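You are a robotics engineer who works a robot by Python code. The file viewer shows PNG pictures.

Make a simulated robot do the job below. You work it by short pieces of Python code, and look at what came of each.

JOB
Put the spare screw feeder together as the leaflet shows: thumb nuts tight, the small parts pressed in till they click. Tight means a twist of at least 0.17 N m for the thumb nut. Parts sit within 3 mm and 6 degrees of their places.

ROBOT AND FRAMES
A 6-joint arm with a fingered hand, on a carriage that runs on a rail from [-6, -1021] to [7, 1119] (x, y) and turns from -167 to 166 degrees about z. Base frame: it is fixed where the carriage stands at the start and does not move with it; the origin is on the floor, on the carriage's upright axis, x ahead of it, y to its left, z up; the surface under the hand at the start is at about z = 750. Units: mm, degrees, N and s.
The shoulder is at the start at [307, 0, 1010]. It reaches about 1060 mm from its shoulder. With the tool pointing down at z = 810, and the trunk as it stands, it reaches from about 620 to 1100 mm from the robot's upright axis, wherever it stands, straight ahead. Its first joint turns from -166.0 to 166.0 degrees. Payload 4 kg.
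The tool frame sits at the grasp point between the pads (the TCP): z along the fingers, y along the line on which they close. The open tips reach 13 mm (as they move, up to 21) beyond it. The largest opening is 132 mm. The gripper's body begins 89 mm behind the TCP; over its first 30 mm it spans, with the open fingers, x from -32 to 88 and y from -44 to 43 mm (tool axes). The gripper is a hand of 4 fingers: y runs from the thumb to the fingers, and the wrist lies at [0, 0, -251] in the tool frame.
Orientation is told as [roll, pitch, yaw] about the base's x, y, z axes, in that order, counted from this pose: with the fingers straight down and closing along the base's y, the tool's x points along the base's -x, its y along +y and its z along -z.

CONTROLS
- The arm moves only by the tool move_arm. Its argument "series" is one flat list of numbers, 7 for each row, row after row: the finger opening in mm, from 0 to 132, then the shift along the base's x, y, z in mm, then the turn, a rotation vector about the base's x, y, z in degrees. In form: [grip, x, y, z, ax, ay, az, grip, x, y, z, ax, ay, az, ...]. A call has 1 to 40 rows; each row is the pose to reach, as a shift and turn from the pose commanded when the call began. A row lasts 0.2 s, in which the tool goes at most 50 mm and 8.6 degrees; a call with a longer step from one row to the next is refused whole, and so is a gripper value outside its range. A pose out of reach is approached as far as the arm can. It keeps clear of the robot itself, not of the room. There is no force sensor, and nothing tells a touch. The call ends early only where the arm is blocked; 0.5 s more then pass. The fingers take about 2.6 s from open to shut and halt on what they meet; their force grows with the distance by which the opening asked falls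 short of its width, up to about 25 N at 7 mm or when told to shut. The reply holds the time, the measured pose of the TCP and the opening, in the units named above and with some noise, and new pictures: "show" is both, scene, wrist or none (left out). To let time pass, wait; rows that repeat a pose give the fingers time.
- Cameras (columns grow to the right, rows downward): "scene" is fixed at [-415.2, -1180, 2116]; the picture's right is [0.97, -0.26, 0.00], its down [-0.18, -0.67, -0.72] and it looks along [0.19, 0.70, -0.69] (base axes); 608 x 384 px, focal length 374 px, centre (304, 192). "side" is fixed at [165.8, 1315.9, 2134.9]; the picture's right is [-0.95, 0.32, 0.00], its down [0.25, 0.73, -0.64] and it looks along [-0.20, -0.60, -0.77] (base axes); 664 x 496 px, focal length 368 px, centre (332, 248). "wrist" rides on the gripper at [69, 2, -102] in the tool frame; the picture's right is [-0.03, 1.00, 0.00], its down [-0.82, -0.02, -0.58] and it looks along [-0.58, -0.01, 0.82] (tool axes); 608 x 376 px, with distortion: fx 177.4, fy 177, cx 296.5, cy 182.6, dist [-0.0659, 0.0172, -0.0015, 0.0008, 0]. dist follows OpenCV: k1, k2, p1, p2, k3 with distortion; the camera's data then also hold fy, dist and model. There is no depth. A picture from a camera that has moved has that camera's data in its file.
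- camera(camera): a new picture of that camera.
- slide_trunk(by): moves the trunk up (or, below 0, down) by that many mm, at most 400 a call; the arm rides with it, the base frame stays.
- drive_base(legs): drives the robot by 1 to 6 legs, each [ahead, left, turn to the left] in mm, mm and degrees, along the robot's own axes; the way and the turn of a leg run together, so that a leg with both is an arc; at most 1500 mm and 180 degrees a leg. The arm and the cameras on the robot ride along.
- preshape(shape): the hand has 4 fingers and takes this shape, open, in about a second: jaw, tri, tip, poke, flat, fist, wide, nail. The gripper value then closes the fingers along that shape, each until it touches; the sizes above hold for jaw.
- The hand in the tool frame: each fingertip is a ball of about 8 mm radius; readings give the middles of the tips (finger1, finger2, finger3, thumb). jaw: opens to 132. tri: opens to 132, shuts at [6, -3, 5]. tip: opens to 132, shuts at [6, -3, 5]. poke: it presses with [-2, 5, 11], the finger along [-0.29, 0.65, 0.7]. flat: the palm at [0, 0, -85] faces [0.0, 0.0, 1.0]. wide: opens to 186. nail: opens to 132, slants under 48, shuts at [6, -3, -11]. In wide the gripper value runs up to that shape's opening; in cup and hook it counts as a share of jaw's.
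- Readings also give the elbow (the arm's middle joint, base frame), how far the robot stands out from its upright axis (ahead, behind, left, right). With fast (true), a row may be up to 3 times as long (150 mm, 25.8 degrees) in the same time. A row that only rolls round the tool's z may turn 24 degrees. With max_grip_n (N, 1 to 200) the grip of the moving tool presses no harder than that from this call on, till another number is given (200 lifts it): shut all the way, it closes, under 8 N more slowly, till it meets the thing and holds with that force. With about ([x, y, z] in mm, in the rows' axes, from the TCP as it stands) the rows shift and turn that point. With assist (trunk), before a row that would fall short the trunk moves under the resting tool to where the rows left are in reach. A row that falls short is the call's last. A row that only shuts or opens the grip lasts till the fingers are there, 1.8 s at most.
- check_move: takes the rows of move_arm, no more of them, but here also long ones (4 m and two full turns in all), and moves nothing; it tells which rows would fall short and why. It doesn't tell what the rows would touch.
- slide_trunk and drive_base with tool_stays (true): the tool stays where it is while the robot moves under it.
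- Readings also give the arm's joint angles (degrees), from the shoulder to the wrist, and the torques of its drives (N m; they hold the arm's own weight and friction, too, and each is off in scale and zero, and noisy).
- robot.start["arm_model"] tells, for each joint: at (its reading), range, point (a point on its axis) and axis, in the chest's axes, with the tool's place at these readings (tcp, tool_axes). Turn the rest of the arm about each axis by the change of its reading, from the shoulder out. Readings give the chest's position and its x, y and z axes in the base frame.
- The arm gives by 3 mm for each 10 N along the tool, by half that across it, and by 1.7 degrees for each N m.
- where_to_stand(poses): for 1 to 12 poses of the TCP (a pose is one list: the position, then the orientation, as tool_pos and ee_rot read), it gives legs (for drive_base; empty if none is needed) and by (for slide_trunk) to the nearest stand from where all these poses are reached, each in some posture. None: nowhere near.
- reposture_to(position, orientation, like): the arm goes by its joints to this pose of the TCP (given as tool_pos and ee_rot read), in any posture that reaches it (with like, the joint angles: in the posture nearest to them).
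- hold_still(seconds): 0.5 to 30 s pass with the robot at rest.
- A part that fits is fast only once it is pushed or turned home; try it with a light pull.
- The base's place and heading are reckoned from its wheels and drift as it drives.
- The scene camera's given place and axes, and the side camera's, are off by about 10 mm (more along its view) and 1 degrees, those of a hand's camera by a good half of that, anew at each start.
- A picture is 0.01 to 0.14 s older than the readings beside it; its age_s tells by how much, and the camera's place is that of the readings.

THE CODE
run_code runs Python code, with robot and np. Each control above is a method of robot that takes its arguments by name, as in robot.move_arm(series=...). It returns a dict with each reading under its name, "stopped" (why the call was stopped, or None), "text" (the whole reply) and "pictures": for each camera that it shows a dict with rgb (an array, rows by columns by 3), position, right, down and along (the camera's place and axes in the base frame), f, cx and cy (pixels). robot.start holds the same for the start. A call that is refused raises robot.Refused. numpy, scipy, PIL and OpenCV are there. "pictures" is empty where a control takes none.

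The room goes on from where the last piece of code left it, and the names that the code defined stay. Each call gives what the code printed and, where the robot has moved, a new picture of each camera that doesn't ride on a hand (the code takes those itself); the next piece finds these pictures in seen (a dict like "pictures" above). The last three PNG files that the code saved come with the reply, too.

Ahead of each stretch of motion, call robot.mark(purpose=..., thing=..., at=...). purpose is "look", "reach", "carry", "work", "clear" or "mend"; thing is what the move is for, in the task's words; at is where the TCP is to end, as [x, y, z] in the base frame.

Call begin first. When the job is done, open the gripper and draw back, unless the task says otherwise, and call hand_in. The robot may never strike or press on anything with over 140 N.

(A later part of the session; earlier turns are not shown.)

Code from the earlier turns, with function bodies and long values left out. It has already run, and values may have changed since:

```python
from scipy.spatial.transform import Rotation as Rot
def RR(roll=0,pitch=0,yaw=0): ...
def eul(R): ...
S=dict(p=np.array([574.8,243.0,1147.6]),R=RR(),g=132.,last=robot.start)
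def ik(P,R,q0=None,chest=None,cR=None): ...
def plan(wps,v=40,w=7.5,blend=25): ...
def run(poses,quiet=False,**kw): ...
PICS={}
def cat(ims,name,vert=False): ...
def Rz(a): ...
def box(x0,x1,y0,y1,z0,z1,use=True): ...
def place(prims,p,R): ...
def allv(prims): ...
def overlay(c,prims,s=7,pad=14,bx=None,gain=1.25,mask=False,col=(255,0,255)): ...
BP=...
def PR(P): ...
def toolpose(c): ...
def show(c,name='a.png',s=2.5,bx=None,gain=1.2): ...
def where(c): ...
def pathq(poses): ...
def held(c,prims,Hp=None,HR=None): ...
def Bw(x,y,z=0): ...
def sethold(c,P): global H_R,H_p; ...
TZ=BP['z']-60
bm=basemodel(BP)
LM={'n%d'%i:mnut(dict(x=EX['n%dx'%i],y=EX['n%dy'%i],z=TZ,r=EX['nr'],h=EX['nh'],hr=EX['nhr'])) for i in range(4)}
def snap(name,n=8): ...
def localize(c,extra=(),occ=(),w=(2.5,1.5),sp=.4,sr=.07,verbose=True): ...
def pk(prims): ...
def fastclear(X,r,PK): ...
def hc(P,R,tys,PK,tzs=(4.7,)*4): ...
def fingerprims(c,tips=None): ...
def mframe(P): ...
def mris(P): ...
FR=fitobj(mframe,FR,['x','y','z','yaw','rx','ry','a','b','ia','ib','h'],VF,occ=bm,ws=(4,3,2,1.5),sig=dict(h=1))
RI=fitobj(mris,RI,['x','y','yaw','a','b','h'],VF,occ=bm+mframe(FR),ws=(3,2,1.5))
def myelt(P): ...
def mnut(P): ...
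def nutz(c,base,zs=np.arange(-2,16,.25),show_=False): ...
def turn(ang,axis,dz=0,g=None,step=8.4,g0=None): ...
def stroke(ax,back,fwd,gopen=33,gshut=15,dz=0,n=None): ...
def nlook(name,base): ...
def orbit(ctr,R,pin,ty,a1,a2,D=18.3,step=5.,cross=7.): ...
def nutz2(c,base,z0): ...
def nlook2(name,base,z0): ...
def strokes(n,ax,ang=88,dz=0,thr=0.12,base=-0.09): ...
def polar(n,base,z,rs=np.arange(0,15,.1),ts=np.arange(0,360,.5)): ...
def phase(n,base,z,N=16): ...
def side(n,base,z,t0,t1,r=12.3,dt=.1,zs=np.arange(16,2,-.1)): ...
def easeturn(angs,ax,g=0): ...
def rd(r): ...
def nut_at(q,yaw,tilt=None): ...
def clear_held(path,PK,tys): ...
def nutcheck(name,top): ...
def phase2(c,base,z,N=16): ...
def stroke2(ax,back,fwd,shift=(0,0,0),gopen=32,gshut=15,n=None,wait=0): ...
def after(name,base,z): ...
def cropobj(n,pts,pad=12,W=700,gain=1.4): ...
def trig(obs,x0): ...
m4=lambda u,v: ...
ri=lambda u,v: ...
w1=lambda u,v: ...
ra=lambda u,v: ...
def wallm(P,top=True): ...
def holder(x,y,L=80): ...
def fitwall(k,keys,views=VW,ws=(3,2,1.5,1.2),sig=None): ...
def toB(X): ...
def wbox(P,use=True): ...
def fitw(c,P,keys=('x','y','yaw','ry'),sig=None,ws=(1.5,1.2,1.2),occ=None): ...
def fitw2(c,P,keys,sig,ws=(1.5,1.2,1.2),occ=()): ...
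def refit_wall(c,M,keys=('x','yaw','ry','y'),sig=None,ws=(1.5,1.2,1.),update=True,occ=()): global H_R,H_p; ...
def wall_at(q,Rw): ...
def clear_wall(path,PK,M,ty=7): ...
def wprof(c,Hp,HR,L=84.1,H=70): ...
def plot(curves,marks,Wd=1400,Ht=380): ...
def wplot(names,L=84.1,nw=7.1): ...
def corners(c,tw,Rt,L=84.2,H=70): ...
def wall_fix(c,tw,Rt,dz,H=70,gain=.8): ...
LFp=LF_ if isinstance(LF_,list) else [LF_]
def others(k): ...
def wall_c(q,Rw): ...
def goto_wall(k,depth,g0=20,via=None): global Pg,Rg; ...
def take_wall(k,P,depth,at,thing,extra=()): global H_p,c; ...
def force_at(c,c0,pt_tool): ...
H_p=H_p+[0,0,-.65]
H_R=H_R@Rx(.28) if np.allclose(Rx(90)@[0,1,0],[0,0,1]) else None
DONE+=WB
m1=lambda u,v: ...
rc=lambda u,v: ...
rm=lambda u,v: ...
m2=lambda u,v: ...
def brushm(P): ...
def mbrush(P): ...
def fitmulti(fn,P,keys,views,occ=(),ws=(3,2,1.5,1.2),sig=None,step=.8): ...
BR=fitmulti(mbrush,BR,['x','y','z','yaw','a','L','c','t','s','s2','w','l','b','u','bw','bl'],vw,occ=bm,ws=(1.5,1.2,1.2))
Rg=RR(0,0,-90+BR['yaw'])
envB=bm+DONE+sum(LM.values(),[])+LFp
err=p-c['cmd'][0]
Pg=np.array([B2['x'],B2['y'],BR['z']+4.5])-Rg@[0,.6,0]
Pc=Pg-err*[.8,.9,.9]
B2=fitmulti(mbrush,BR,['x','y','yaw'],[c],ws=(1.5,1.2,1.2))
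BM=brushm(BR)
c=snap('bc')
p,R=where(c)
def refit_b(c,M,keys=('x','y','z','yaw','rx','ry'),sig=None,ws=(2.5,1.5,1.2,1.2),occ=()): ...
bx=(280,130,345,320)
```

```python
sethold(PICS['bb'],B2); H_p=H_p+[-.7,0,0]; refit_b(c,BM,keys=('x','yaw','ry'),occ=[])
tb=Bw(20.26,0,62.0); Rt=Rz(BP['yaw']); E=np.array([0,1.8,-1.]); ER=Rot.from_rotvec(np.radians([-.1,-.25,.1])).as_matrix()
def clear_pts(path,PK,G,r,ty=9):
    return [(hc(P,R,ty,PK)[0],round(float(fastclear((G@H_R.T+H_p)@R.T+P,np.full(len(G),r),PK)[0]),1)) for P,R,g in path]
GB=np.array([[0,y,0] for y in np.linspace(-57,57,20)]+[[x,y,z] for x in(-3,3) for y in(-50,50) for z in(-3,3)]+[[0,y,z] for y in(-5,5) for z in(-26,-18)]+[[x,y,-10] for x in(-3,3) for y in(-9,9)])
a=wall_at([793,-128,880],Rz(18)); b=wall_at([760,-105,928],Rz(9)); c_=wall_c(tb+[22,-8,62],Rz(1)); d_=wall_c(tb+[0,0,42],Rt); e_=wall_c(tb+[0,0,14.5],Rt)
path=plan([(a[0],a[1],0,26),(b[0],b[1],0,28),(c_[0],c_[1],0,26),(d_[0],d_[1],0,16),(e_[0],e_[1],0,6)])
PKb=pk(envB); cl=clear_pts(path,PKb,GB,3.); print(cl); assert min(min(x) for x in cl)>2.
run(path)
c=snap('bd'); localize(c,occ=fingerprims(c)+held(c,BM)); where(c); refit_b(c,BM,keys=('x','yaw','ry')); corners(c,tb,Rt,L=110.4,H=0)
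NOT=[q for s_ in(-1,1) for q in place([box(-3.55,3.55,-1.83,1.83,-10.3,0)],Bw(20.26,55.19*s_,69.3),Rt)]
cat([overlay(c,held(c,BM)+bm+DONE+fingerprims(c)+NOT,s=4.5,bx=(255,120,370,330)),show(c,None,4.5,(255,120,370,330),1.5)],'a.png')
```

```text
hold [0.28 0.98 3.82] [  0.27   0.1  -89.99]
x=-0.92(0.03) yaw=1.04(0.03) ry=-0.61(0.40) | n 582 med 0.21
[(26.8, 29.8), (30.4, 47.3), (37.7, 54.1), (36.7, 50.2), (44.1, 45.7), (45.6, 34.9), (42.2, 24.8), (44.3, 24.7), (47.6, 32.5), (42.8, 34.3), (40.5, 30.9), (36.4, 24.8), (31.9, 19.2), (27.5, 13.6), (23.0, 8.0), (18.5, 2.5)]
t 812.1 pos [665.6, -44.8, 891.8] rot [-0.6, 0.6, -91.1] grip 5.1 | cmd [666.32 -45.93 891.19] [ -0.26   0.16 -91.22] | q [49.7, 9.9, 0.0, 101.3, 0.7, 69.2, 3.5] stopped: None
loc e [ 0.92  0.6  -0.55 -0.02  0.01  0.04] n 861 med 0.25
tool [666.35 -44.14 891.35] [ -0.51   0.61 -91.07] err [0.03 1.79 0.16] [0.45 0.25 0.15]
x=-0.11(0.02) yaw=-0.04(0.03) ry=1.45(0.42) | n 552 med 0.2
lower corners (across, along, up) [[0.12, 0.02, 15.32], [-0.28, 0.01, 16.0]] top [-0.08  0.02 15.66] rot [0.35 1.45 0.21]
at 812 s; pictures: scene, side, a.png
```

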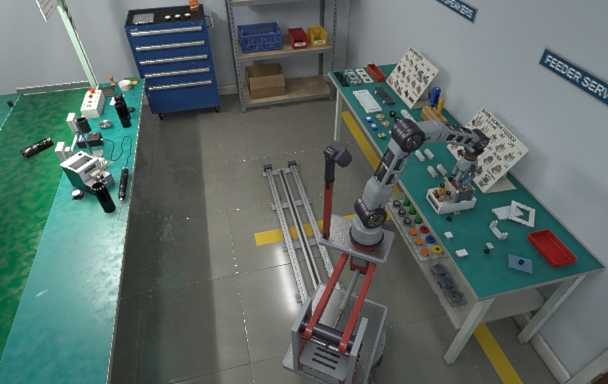

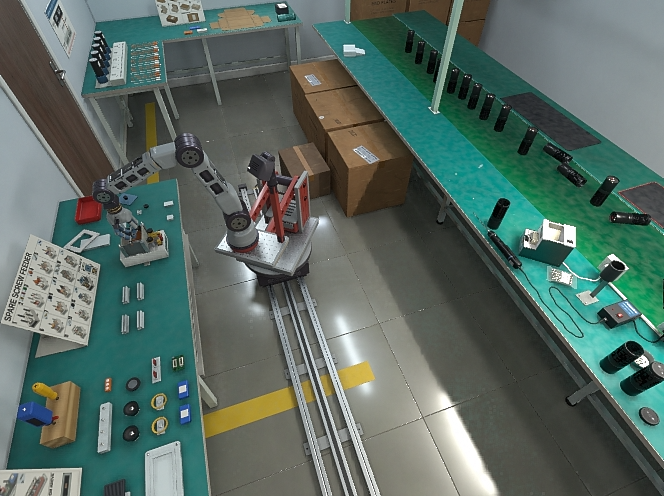

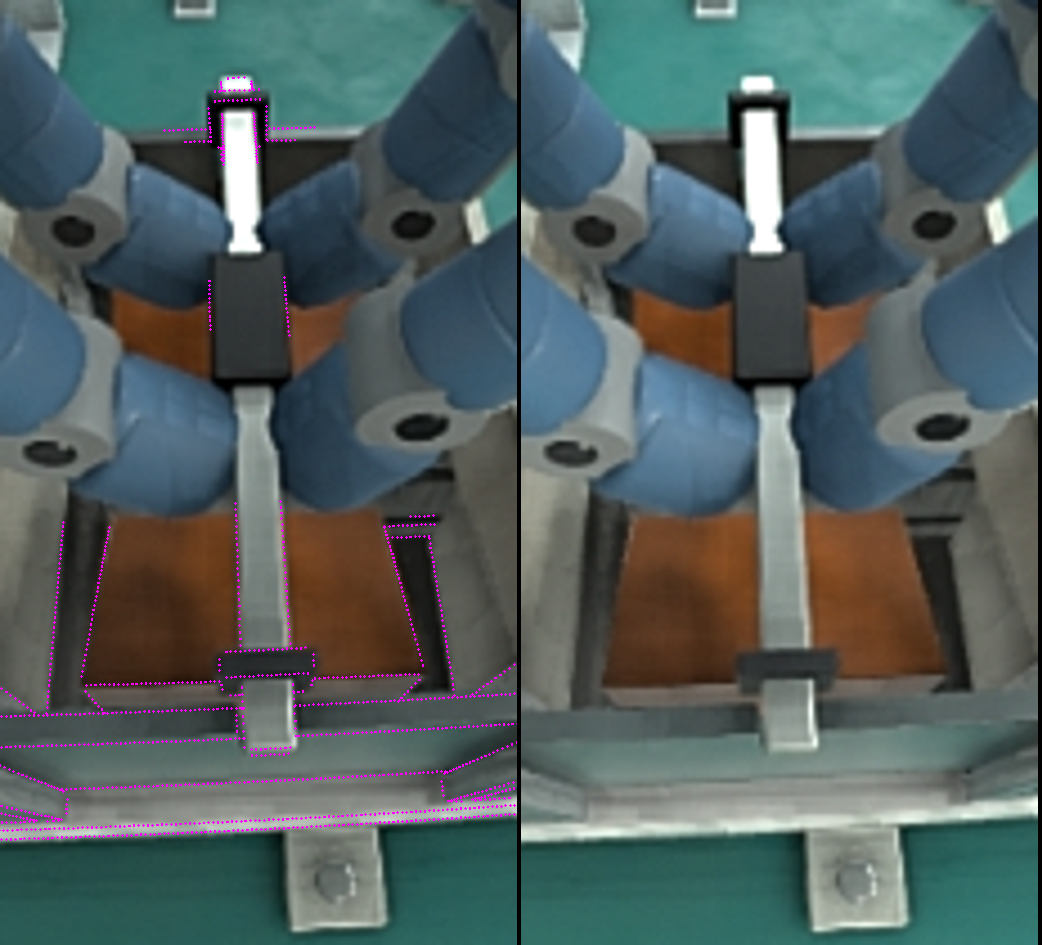

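```python
c0=c
run(plan([(S['p']+[0.05,0,-4],None,0,2),(S['p']+[0.05,0,-11],None,0,1.2)]),quiet=True)
c=snap('be'); localize(c,occ=fingerprims(c)+held(c,BM)); where(c); refit_b(c,BM,keys=('x','yaw','ry')); cs,a=corners(c,tb,Rt,L=110.4,H=0); print(c['tq'],force_at(c,c0,np.array([0,0,5.])),c['tips'])
cat([overlay(c,held(c,BM)+bm+DONE+fingerprims(c)+NOT,s=4.5,bx=(255,120,370,330)),show(c,None,4.5,(255,120,370,330),1.5)],'a.png')
```

```text
loc e [ 0.21  0.76 -0.01 -0.02 -0.06  0.01] n 869 med 0.25
tool [666.47 -44.05 879.41] [ -0.52   0.58 -91.07] err [ 0.1   1.88 -0.78] [0.43 0.25 0.14]
x=-0.04(0.06) yaw=0.05(0.03) ry=1.45(1.07) | n 456 med 0.17
lower corners (across, along, up) [[0.24, 0.11, 3.4], [-0.25, 0.1, 4.04]] top [-0.01  0.11  3.72] rot [0.32 2.9  0.26]
[0.61, -14.03, 0.39, -8.29, 0.03, 0.03, -0.08] (array([-0.2,  0.2,  1. ]), array([ 0.28, -0.07,  0.11,  0.08, -0.01, -0.02])) [[18.0, 7.9, 4.6], [-18.6, 9.6, 3.7], [-18.3, -8.1, 3.9], [18.6, -9.0, 5.5]]
at 814 s; pictures: scene, side, a.png
```

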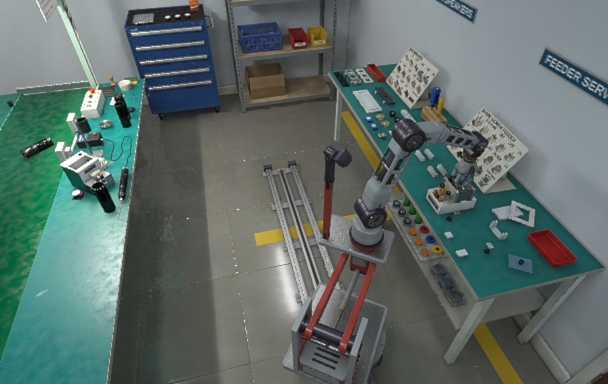

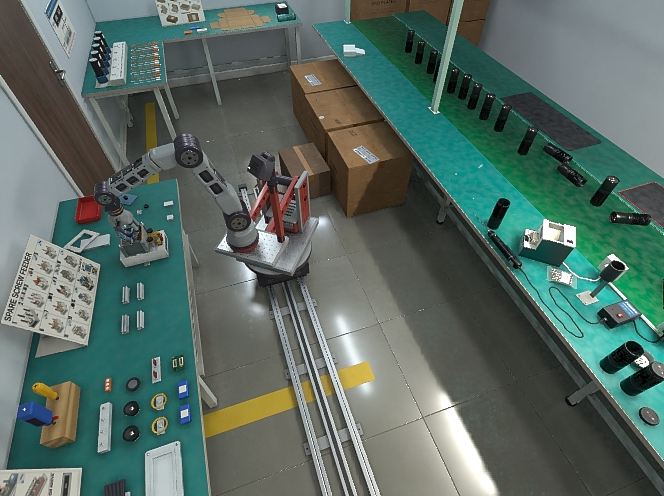

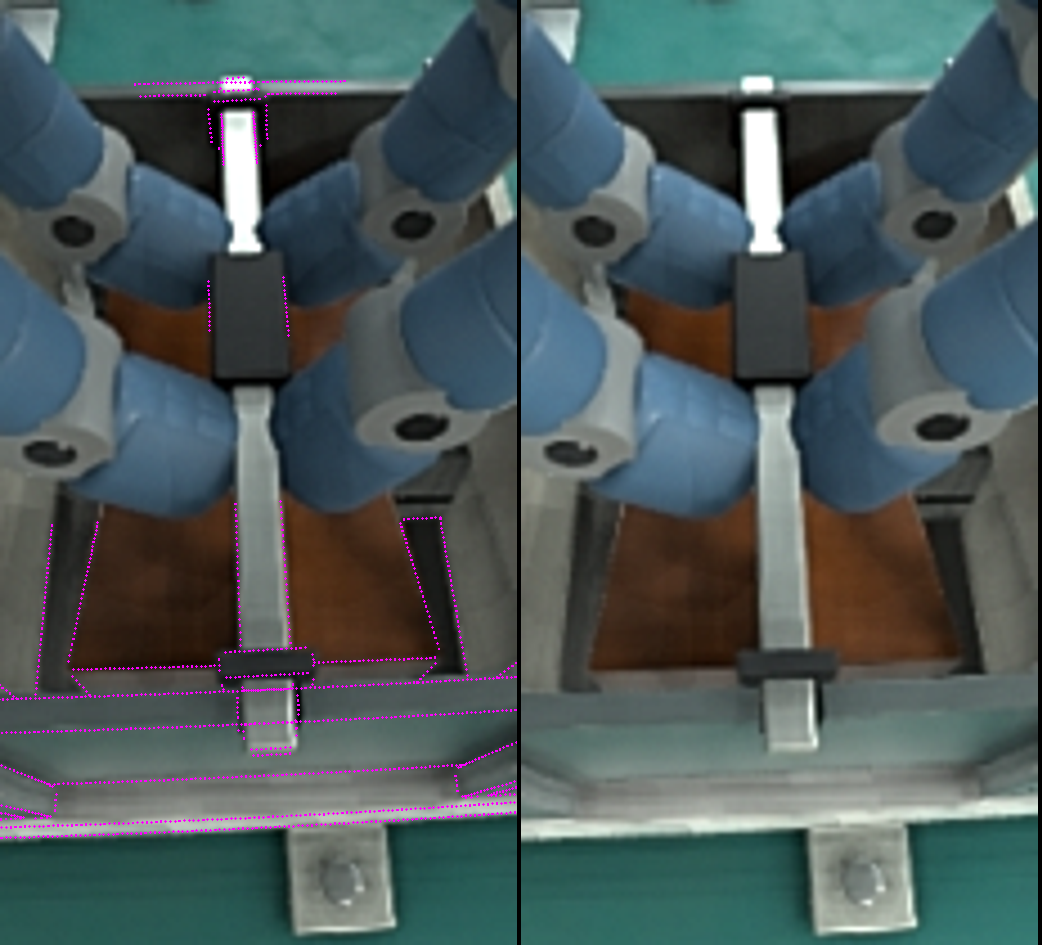

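```python
c0=c
run(plan([(S['p']+[0,0,-6.2],None,0,1.1)]),quiet=True)
c=snap('bf'); localize(c,occ=fingerprims(c)+held(c,BM)); where(c); cs,a=corners(c,tb,Rt,L=110.4,H=0); print(c['tq'],force_at(c,c0,np.array([0,0,5.])),c['tips'])
cat([overlay(c,held(c,BM)+bm+DONE+fingerprims(c)+NOT,s=4.5,bx=(255,120,370,330)),show(c,None,4.5,(255,120,370,330),1.5)],'a.png')
```

```text
loc e [ 0.1  -0.08 -0.48 -0.06 -0.01  0.  ] n 890 med 0.25
tool [666.64 -43.91 873.59] [ -0.48   0.54 -91.09] err [ 0.27  2.02 -0.4 ] [0.38 0.21 0.12]
lower corners (across, along, up) [[0.38, 0.24, -2.37], [-0.06, 0.24, -1.83]] top [ 0.16  0.24 -2.1 ] rot [0.28 2.86 0.24]
[0.36, -13.32, 0.25, -8.0, -0.04, 0.11, -0.03] (array([ 0.2, -0. ,  1.2]), array([-0.24,  0.16, -0.22, -0.07,  0.02,  0.05])) [[18.0, 7.9, 4.6], [-18.3, 7.8, 4.6], [-18.3, -8.1, 3.9], [18.6, -9.0, 5.5]]
at 815 s; pictures: scene, side, a.png
```

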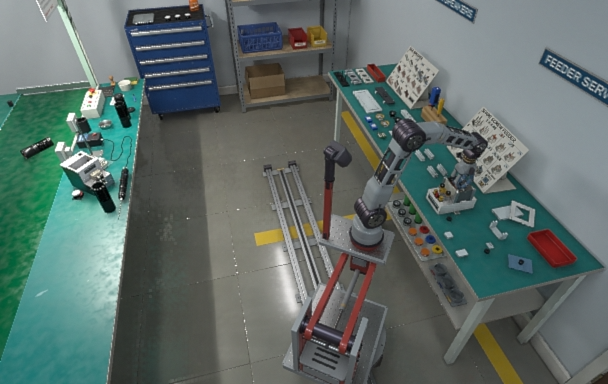

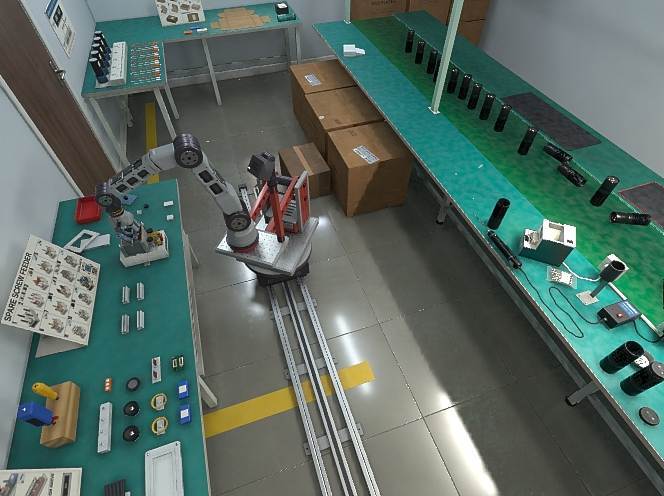

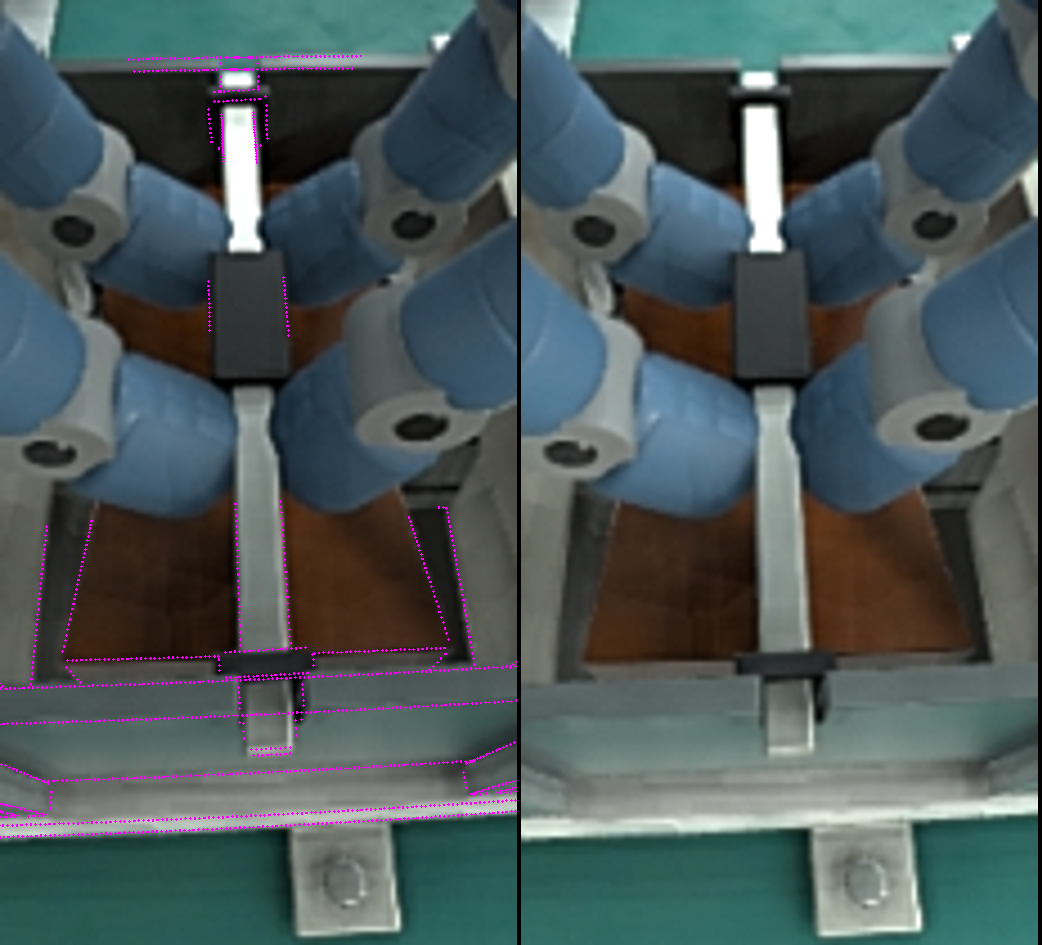

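```python
print(FR); print(RI)
oF,RF=PR(FR); print((allv(LM['ris'])-oF)@RF)
cat([cropobj(n,allv(LM['fr']),W=690,gain=1.1) for n in('m1','ba')],'a.png')
cat([overlay(n,LM['fr']+LM['ris'],s=4,gain=1.1) for n in('m1','s13')],'b.png')
```

```text
{'x': 947.4938584573653, 'y': -216.1622437567536, 'z': 757.3325182894196, 'yaw': -41.11421808178142, 'rx': 0.227068057617354, 'ry': 7.422825984947389, 'a': 112.33655641930703, 'b': 133.23646518385345, 'ia': 69.43639217411612, 'ib': 89.93554854876312, 'h': 5.5008770721493185, 'hx': 47.55, 'hy': 57.7, 'hr': 2.7}
{'x': 886.8930248403516, 'y': -186.28571364058024, 'z': 749.8724794201469, 'yaw': -0.07819348860122427, 'a': 131.0122701547879, 'b': 70.15536571469076, 'h': 10.875941122700779}
[[ -89.95  -86.88  -18.9 ]
 [   8.04   -0.82   -6.47]
 [ -37.63   52.08  -12.63]
 [-135.63  -33.99  -25.06]
 [ -91.36  -86.84   -8.11]
 [   6.64   -0.77    4.31]
 [ -39.04   52.12   -1.85]
 [-137.03  -33.94  -14.27]]
at 815 s; pictures: a.png, b.png
```

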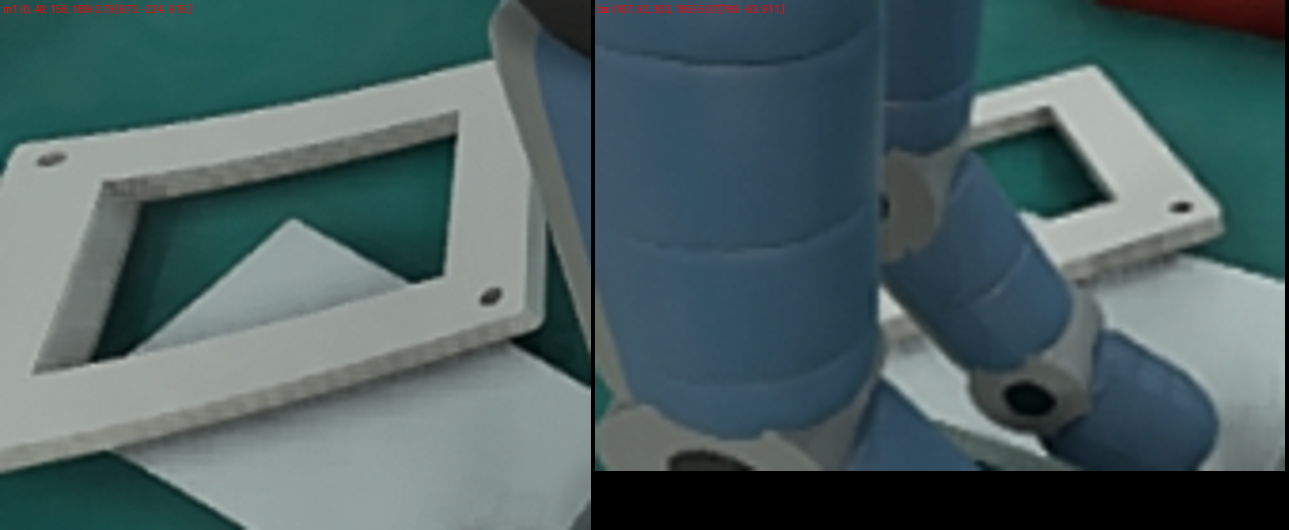

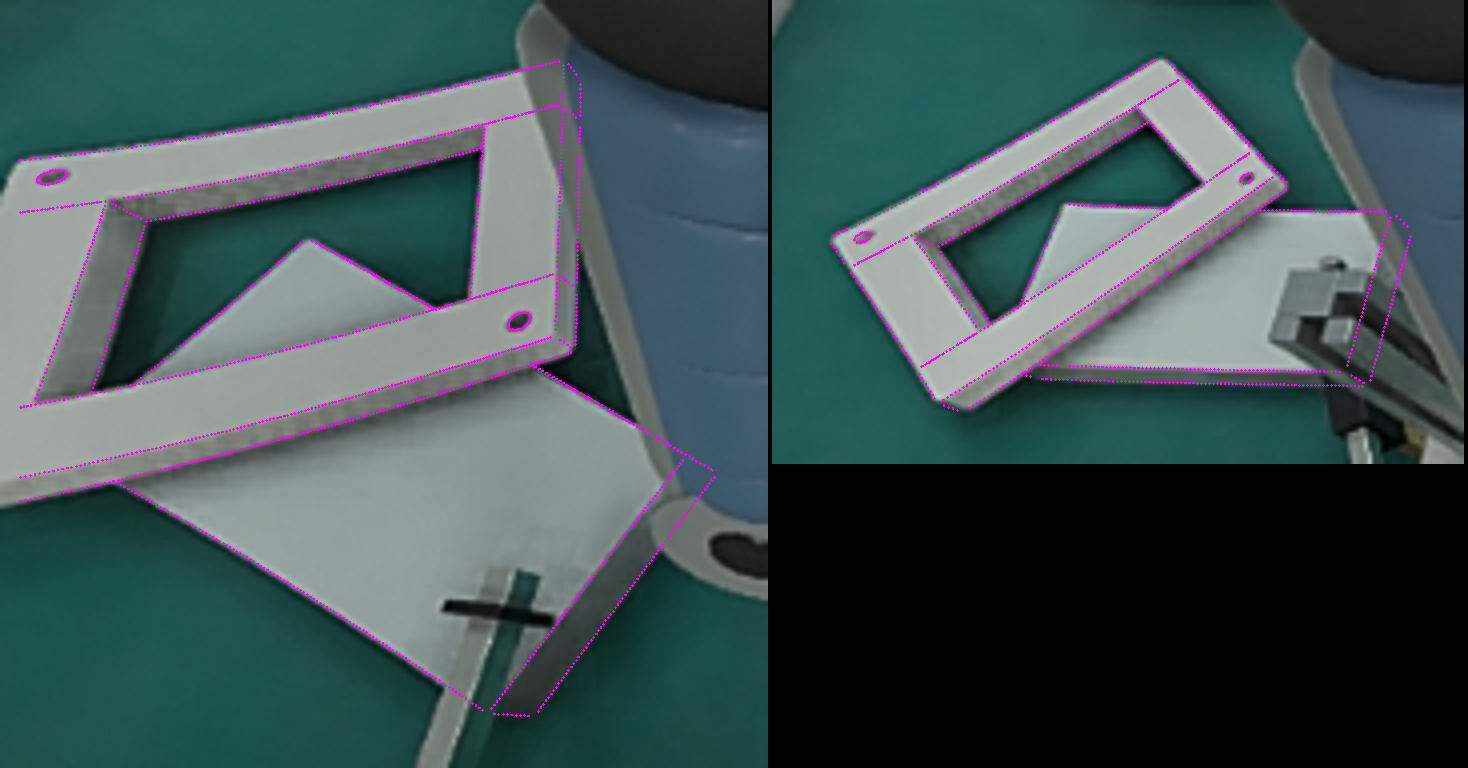

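```python
bench=[box(800,1100,-400,0,TZ-20,TZ)]; ris=mris({**RI,'h':11.3})
PKr=pk(ris); PKt=pk(bench)
def fgrasp(gx,sy,dz,dp=0,F_=None):
    o,RF=PR(FR if F_ is None else F_); R=RF@RR(0,dp,0); ctr=o+RF@[gx,sy*55.8,2.75+dz]; return ctr-R@[0,.5,4.7],R
for sy in(-1,1):
    for gx in(-8,-4,0,4,8):
        for dz,dp in((0.5,0),(1.2,0),(.8,-2.5)):
            P,R=fgrasp(gx,sy,dz,dp); print(sy,gx,dz,dp,'riser',[hc(P,R,t,PKr)[0] for t in(17,22,24)],'bench',hc(P,R,19,PKt)[0])
P,R=fgrasp(0,-1,1); print(P,eul(R),ik(P,R)); P,R=fgrasp(0,1,1); print(P,eul(R),ik(P,R))
```

```text
-1 -8 0.5 0 riser [-0.2, -3.3, -4.4] bench 1.1
-1 -8 1.2 0 riser [0.3, -2.8, -3.9] bench 1.8
-1 -8 0.8 -2.5 riser [-0.6, -3.6, -4.8] bench 2.2
-1 -4 0.5 0 riser [1.6, -1.2, -2.5] bench 0.6
-1 -4 1.2 0 riser [2.0, -0.8, -2.2] bench 1.3
-1 -4 0.8 -2.5 riser [1.2, -1.6, -2.7] bench 1.7
-1 0 0.5 0 riser [3.3, 0.5, -0.7] bench 0.1
-1 0 1.2 0 riser [3.8, 0.9, -0.2] bench 0.8
-1 0 0.8 -2.5 riser [2.9, 0.1, -1.0] bench 1.1
-1 4 0.5 0 riser [5.2, 2.5, 1.2] bench -0.5
-1 4 1.2 0 riser [5.6, 2.9, 1.6] bench 0.2
-1 4 0.8 -2.5 riser [4.7, 2.0, 0.9] bench 0.6
-1 8 0.5 0 riser [6.8, 4.2, 3.2] bench -1.0
-1 8 1.2 0 riser [7.3, 4.7, 3.6] bench -0.3
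-1 8 0.8 -2.5 riser [6.4, 3.8, 2.7] bench 0.1
1 -8 0.5 0 riser [-4.9, -5.1, -5.1] bench 1.5
1 -8 1.2 0 riser [-4.2, -4.4, -4.4] bench 2.2
1 -8 0.8 -2.5 riser [-5.3, -5.6, -5.6] bench 2.6
1 -4 0.5 0 riser [-3.2, -5.5, -5.7] bench 1.0
1 -4 1.2 0 riser [-2.8, -4.8, -5.0] bench 1.7
1 -4 0.8 -2.5 riser [-3.5, -6.0, -6.1] bench 2.1
1 0 0.5 0 riser [-0.9, -3.7, -4.9] bench 0.5
1 0 1.2 0 riser [-0.4, -3.3, -4.4] bench 1.2
1 0 0.8 -2.5 riser [-1.3, -3.9, -5.2] bench 1.6
1 4 0.5 0 riser [1.3, -1.3, -2.3] bench -0.0
1 4 1.2 0 riser [1.7, -0.8, -2.1] bench 0.7
1 4 0.8 -2.5 riser [1.0, -1.7, -2.6] bench 1.1
1 8 0.5 0 riser [3.5, 1.0, -0.1] bench -0.5
1 8 1.2 0 riser [3.9, 1.3, 0.3] bench 0.2
1 8 0.8 -2.5 riser [3.1, 0.7, -0.5] bench 0.5
[ 911.25 -259.3   765.49] [  0.23   7.42 -41.11] (array([ 68.32,  62.84,   0.  ,  29.3 ,   3.37,  94.48, -64.77]), np.float64(0.0))
[ 984.68 -175.26  765.93] [  0.23   7.42 -41.11] (array([ 61.34,  71.53,   0.  ,  11.47,   4.3 ,  97.09, -57.11]), np.float64(27.2))
at 815 s; pictures: none, as the robot has not moved
```

```python
BRS=place(BM,Bw(20.26,0,61),Rt); 
p0=S['p'].copy(); R0_=S['R']
Pg,Rg=fgrasp(1,-1,.8,-1.5); Ph=Pg+[0,-1.5,27]
sv=dict(S); S['g']=20
path1=[(p0,R0_,20)]+plan([(p0+[0,0,12],R0_,20,6),(p0+[0,0,48],R0_,22,18)])
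S['p'],S['R'],S['g']=path1[-1]
path2=plan([([760,-135,925],RR(0,2,-72),26,36),([890,-240,860],RR(0,5,-45),28,36),(Ph+[0,0,16],Rg,29,22),(Ph,Rg,29,8)])
S.update(sv)
TRAY=[box(866,1040,-520,-345,TZ,TZ+55)]
PKb=pk(bm+DONE+sum(LM.values(),[])+LFp+TRAY)
cl=[hc(P,R,g/2+8.2,PKb)[0] for P,R,g in path1+path2]; print(cl); print(pathq(path1+path2)[::3]); assert min(cl)>1.5
robot.mark(purpose='clear',thing='brush shaft',at=[float(x) for x in path1[-1][0]])
run(path1,quiet=True)
c=snap('bg'); localize(c,occ=fingerprims(c)+BRS); 
B3=fitmulti(mbrush,{**BR,**dict(zip('xyz',Bw(20.26,0,61))),'yaw':BP['yaw']},['x','y','z','yaw','rx','ry'],[c],occ=bm+DONE,ws=(2,1.5,1.2)); print(toB(PR(B3)[0]))
overlay(c,mbrush(B3)+bm+DONE+fingerprims(c),s=4,bx=(180,130,440,330),gain=1.5).save('a.png')
```

```text
[1.6, 6.0, 10.4, 23.3, 36.9, 30.5, 31.6, 32.3, 40.9, 60.2, 88.7, 102.1, 89.8, 79.8, 63.5, 47.1, 32.9, 25.7, 18.6]
[[ 49.69  10.37 103.46   0.2   66.41   3.8    0.  ]
 [ 49.69   9.29 100.15   0.19  70.8    3.82   0.  ]
 [ 55.53  15.51  88.74   1.12  76.19 -12.4    0.  ]
 [ 61.87  28.05  71.86   2.2   81.7  -34.16   0.  ]
 [ 65.92  44.86  48.17   2.56  90.58 -53.37   0.  ]
 [ 67.88  59.46  27.07   2.71  98.42 -62.91   0.  ]
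 [ 68.25  61.87  27.11   2.75  96.28 -64.59   0.  ]]
loc e [ 0.76  0.15 -0.35 -0.04 -0.02  0.05] n 866 med 0.23
x=666.59(0.07) y=-43.88(0.14) z=871.10(0.38) yaw=-0.19(0.05) rx=0.29(0.39) ry=-0.52(1.17) | n 333 med 0.1
[20.51  0.66 61.23]
at 818 s; pictures: scene, side, a.png
```

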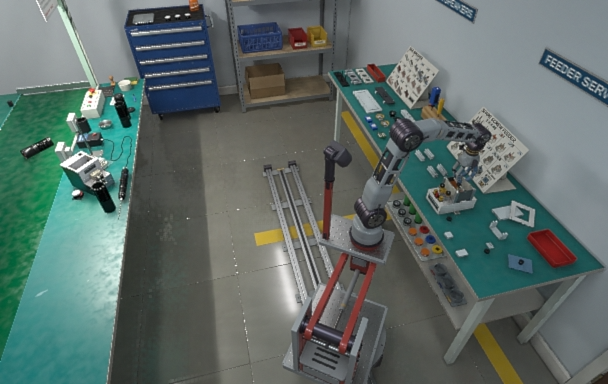

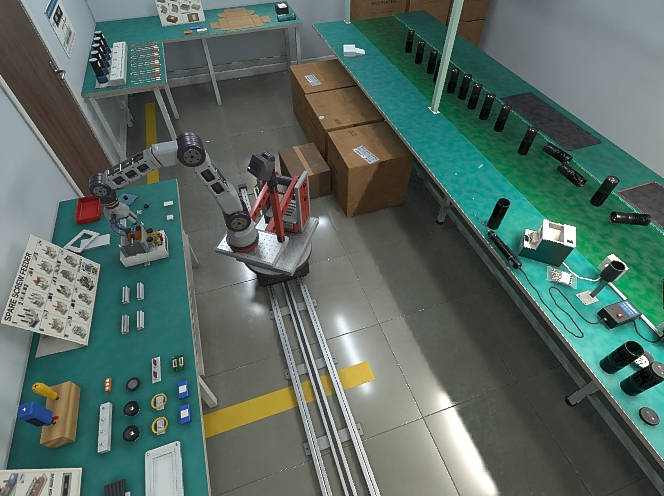

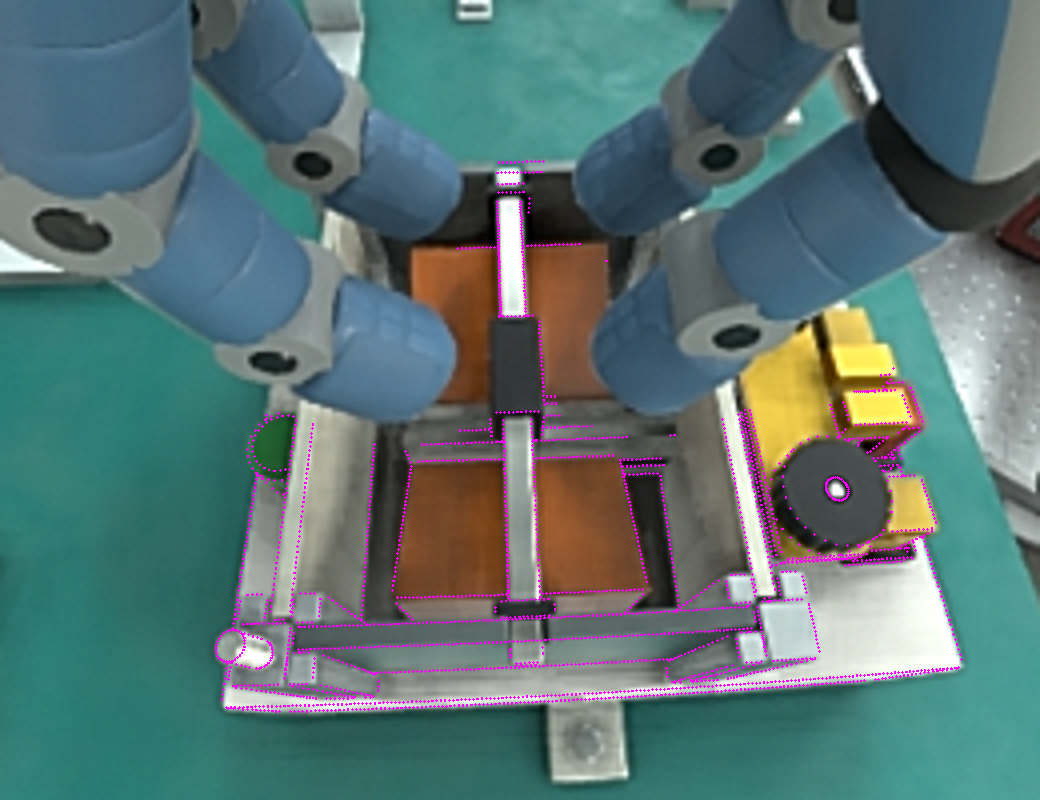

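```python
DONE+=mbrush(B3)
robot.mark(purpose='reach',thing='top frame',at=[float(x) for x in Pg])
r=run(path2)
c=snap('fa'); LMf=LM.pop('fr'); localize(c,extra=LMf,occ=fingerprims(c)); p,R=where(c)
F2=fitmulti(mframe,FR,['x','y','z','yaw','rx','ry'],[c],occ=LM['ris'],ws=(2,1.5,1.2),sig=dict(z=.4,rx=.2,ry=.2)); print(c['tips'])
overlay(c,mframe(F2)+LM['ris']+fingerprims(c),s=2.3,bx=(0,0,608,376),gain=1.05).save('a.png')
```

```text
t 820.9 pos [911.7, -259.8, 792.2] rot [-0.1, 6.1, -41.0] grip 29.3 | cmd [ 911.89 -261.36  792.18] [  0.23   5.92 -41.12] | q [68.0, 62.2, 0.0, 26.6, 2.6, 96.7, -64.5] stopped: None
loc e [ 0.9  -0.59 -0.61 -0.09 -0.01  0.  ] n 457 med 0.29
tool [ 912.53 -260.33  791.71] [ -0.07   6.02 -41.  ] err [ 0.64  1.03 -0.47] [-0.16  0.27  0.16]
x=947.73(0.03) y=-216.55(0.03) z=757.25(0.07) yaw=-41.25(0.03) rx=0.94(0.13) ry=5.97(0.14) | n 1113 med 0.25
[[18.4, 22.3, 4.6], [-17.8, 21.9, 4.5], [-18.8, -23.6, 6.7], [18.8, -23.3, 4.6]]
at 821 s; pictures: scene, side, a.png
```

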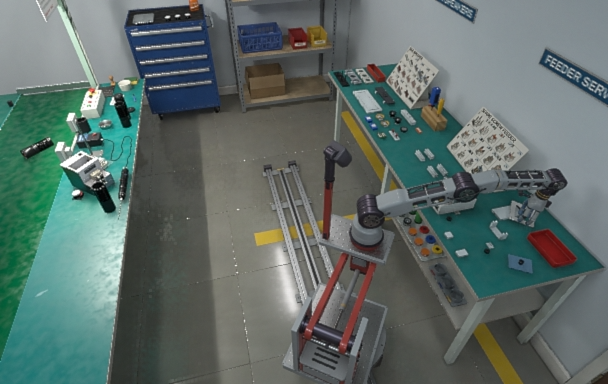

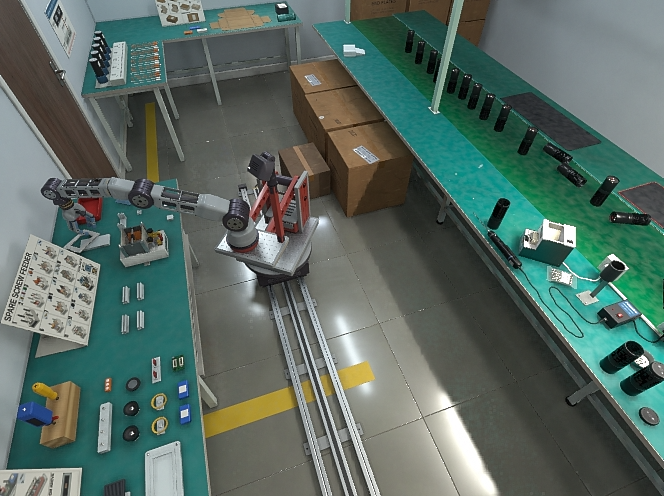

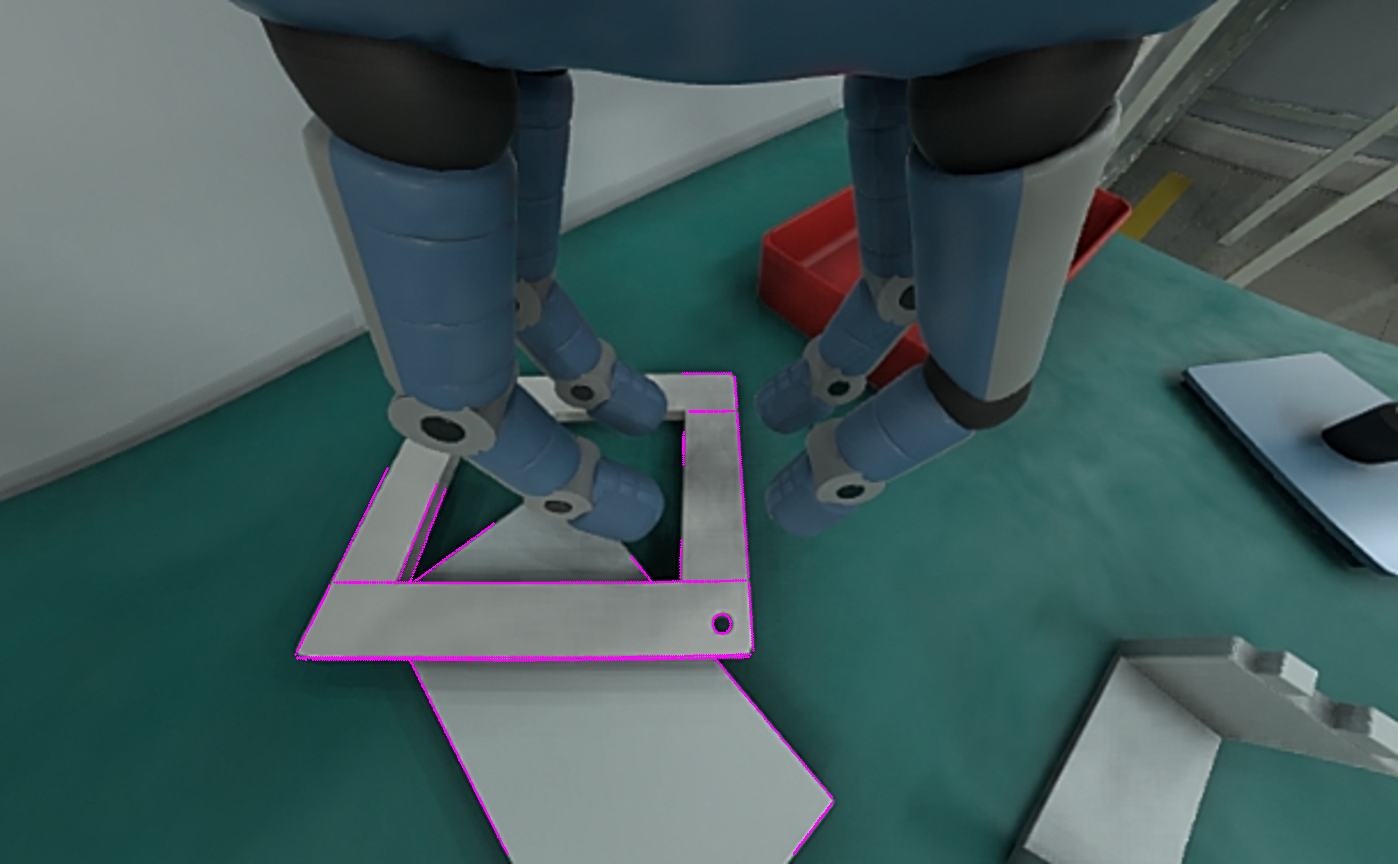

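```python
def frm(P):
    """as mframe, without the seams between the bars"""
    return mframe(P)
vwf=['fa','m1','m2','m3','ba','bb','s13','m7']
F3=fitmulti(mframe,FR,['x','y','z','yaw','rx','ry','a','b','ia','ib','h','hx','hy','hr'],vwf,occ=LM['ris']+bm+DONE,ws=(2,1.5,1.2,1.2))
o,RF=PR(F3); print([round((o+RF@[sx*F3['a']/2,sy*F3['b']/2,0])[2]-TZ,2) for sx in(1,-1) for sy in(1,-1)], (o+RF@[-F3['ia']/2,0,0])[2]-TZ)
cat([overlay('fa',mframe(F3)+LM['ris']+fingerprims(c),s=6,bx=(120,150,340,295),gain=1.1),overlay('m1',mframe(F3),s=6,gain=1.1)],'a.png',True)
```

```text
x=947.71(0.06) y=-216.38(0.04) z=757.13(0.04) yaw=-41.42(0.02) rx=-0.00(0.03) ry=7.37(0.03) a=112.47(0.14) b=133.53(0.05) ia=69.84(0.13) ib=90.40(0.06) h=5.56(0.02) hx=47.67(0.09) hy=58.13(0.06) hr=2.89(0.03) | n 3441 med 0.14
[np.float64(0.04), np.float64(0.05), np.float64(14.46), np.float64(14.47)] 11.730614836646282
at 821 s; pictures: a.png
```

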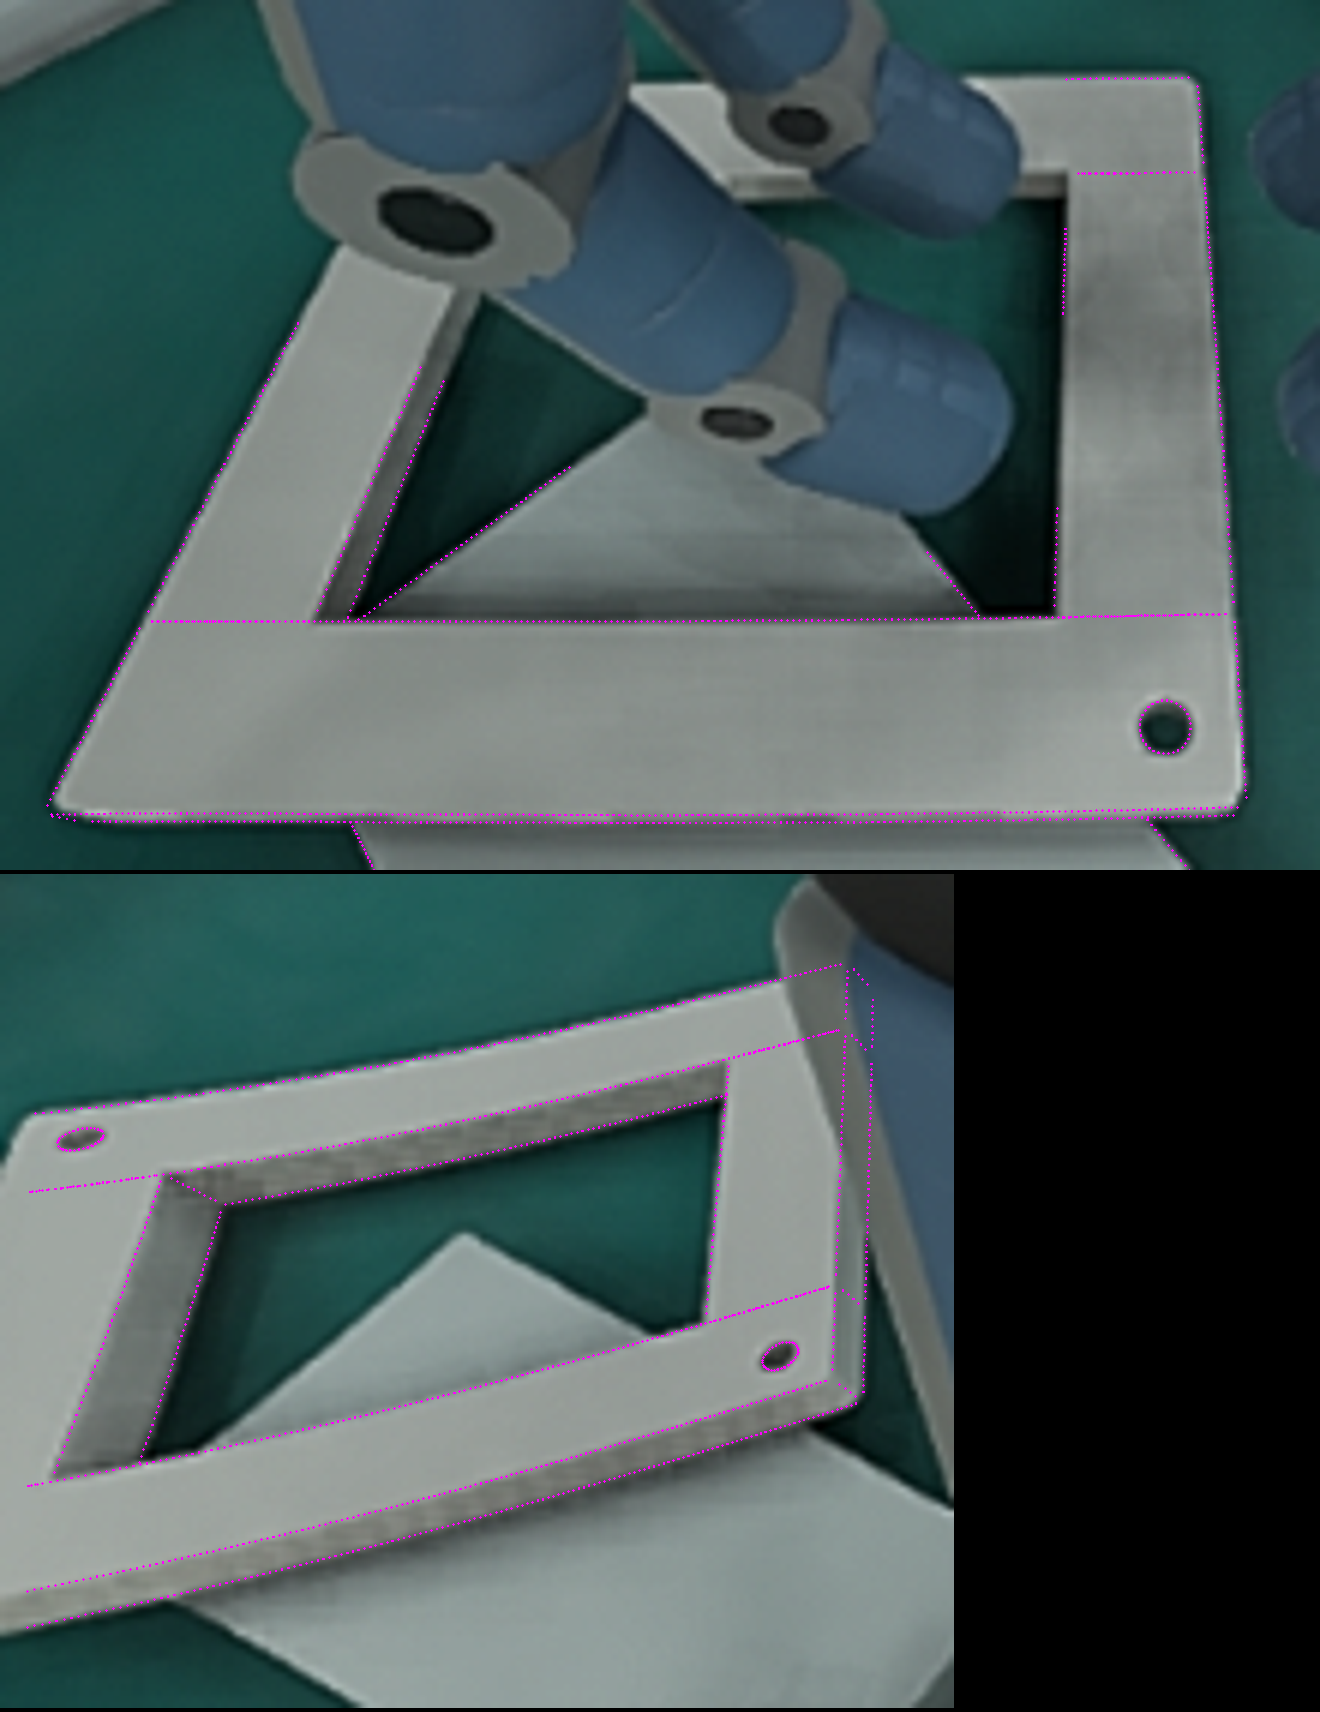

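```python
FM=mframe({**F3,'x':0,'y':0,'z':0,'yaw':0,'rx':0,'ry':0})
localize(c,extra=mframe(F3),occ=fingerprims(c)); p,R=where(c); err=p-c['cmd'][0]
Pg,Rg=fgrasp(1,-1,1.4,-2,F3); Pg=Pg+Rg@[0,-.5,0]; Pc=Pg-err*[.9,.9,.9]; Rc_=Rot.from_rotvec(np.radians([.1,-.2,-.1])).as_matrix()@Rg
run(plan([(Pc+[0,0,9],Rc_,29,6),(Pc+[0,0,1],Rc_,29,3)]),quiet=True)
c=snap('fb'); localize(c,extra=mframe(F3),occ=fingerprims(c)); p,R=where(c); o,RF=PR(F3)
def tipsF(c): p,R=toolpose(c); T=np.array(c['tips'])@R.T+p; print('tips in frame',((T-o)@RF).round(1).tolist(),'over bench',(T[:,2]-TZ).round(1))
tipsF(c); print(c['tq'],PICS['fa']['tq'])
overlay(c,mframe(F3)+LM['ris']+fingerprims(c),s=4.5,bx=(110,130,390,310),gain=1.1).save('a.png')
```

```text
loc e [ 0.88 -0.62 -0.59 -0.09 -0.01 -0.03] n 460 med 0.19
tool [ 912.5  -260.37  791.72] [ -0.07   6.02 -41.03] err [ 0.61  0.99 -0.46] [-0.15  0.27  0.12]
loc e [ 1.14 -0.61  0.08 -0.13  0.01 -0.15] n 409 med 0.45
tool [ 910.77 -260.28  768.07] [  0.1    5.67 -41.63] err [-0.29  0.89  0.86] [ 0.18  0.36 -0.13]
tips in frame [[-18.2, -35.0, 5.9], [17.9, -35.5, 7.1], [18.8, -81.0, 4.8], [-18.8, -80.6, 5.8]] over bench [15.5 12.   9.6 15.4]
[0.57, -29.88, 0.33, -8.67, 0.03, 0.16, -0.14] [0.68, -29.85, 0.44, -8.07, 0.01, 0.15, -0.12]
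at 822 s; pictures: scene, side, a.png
```

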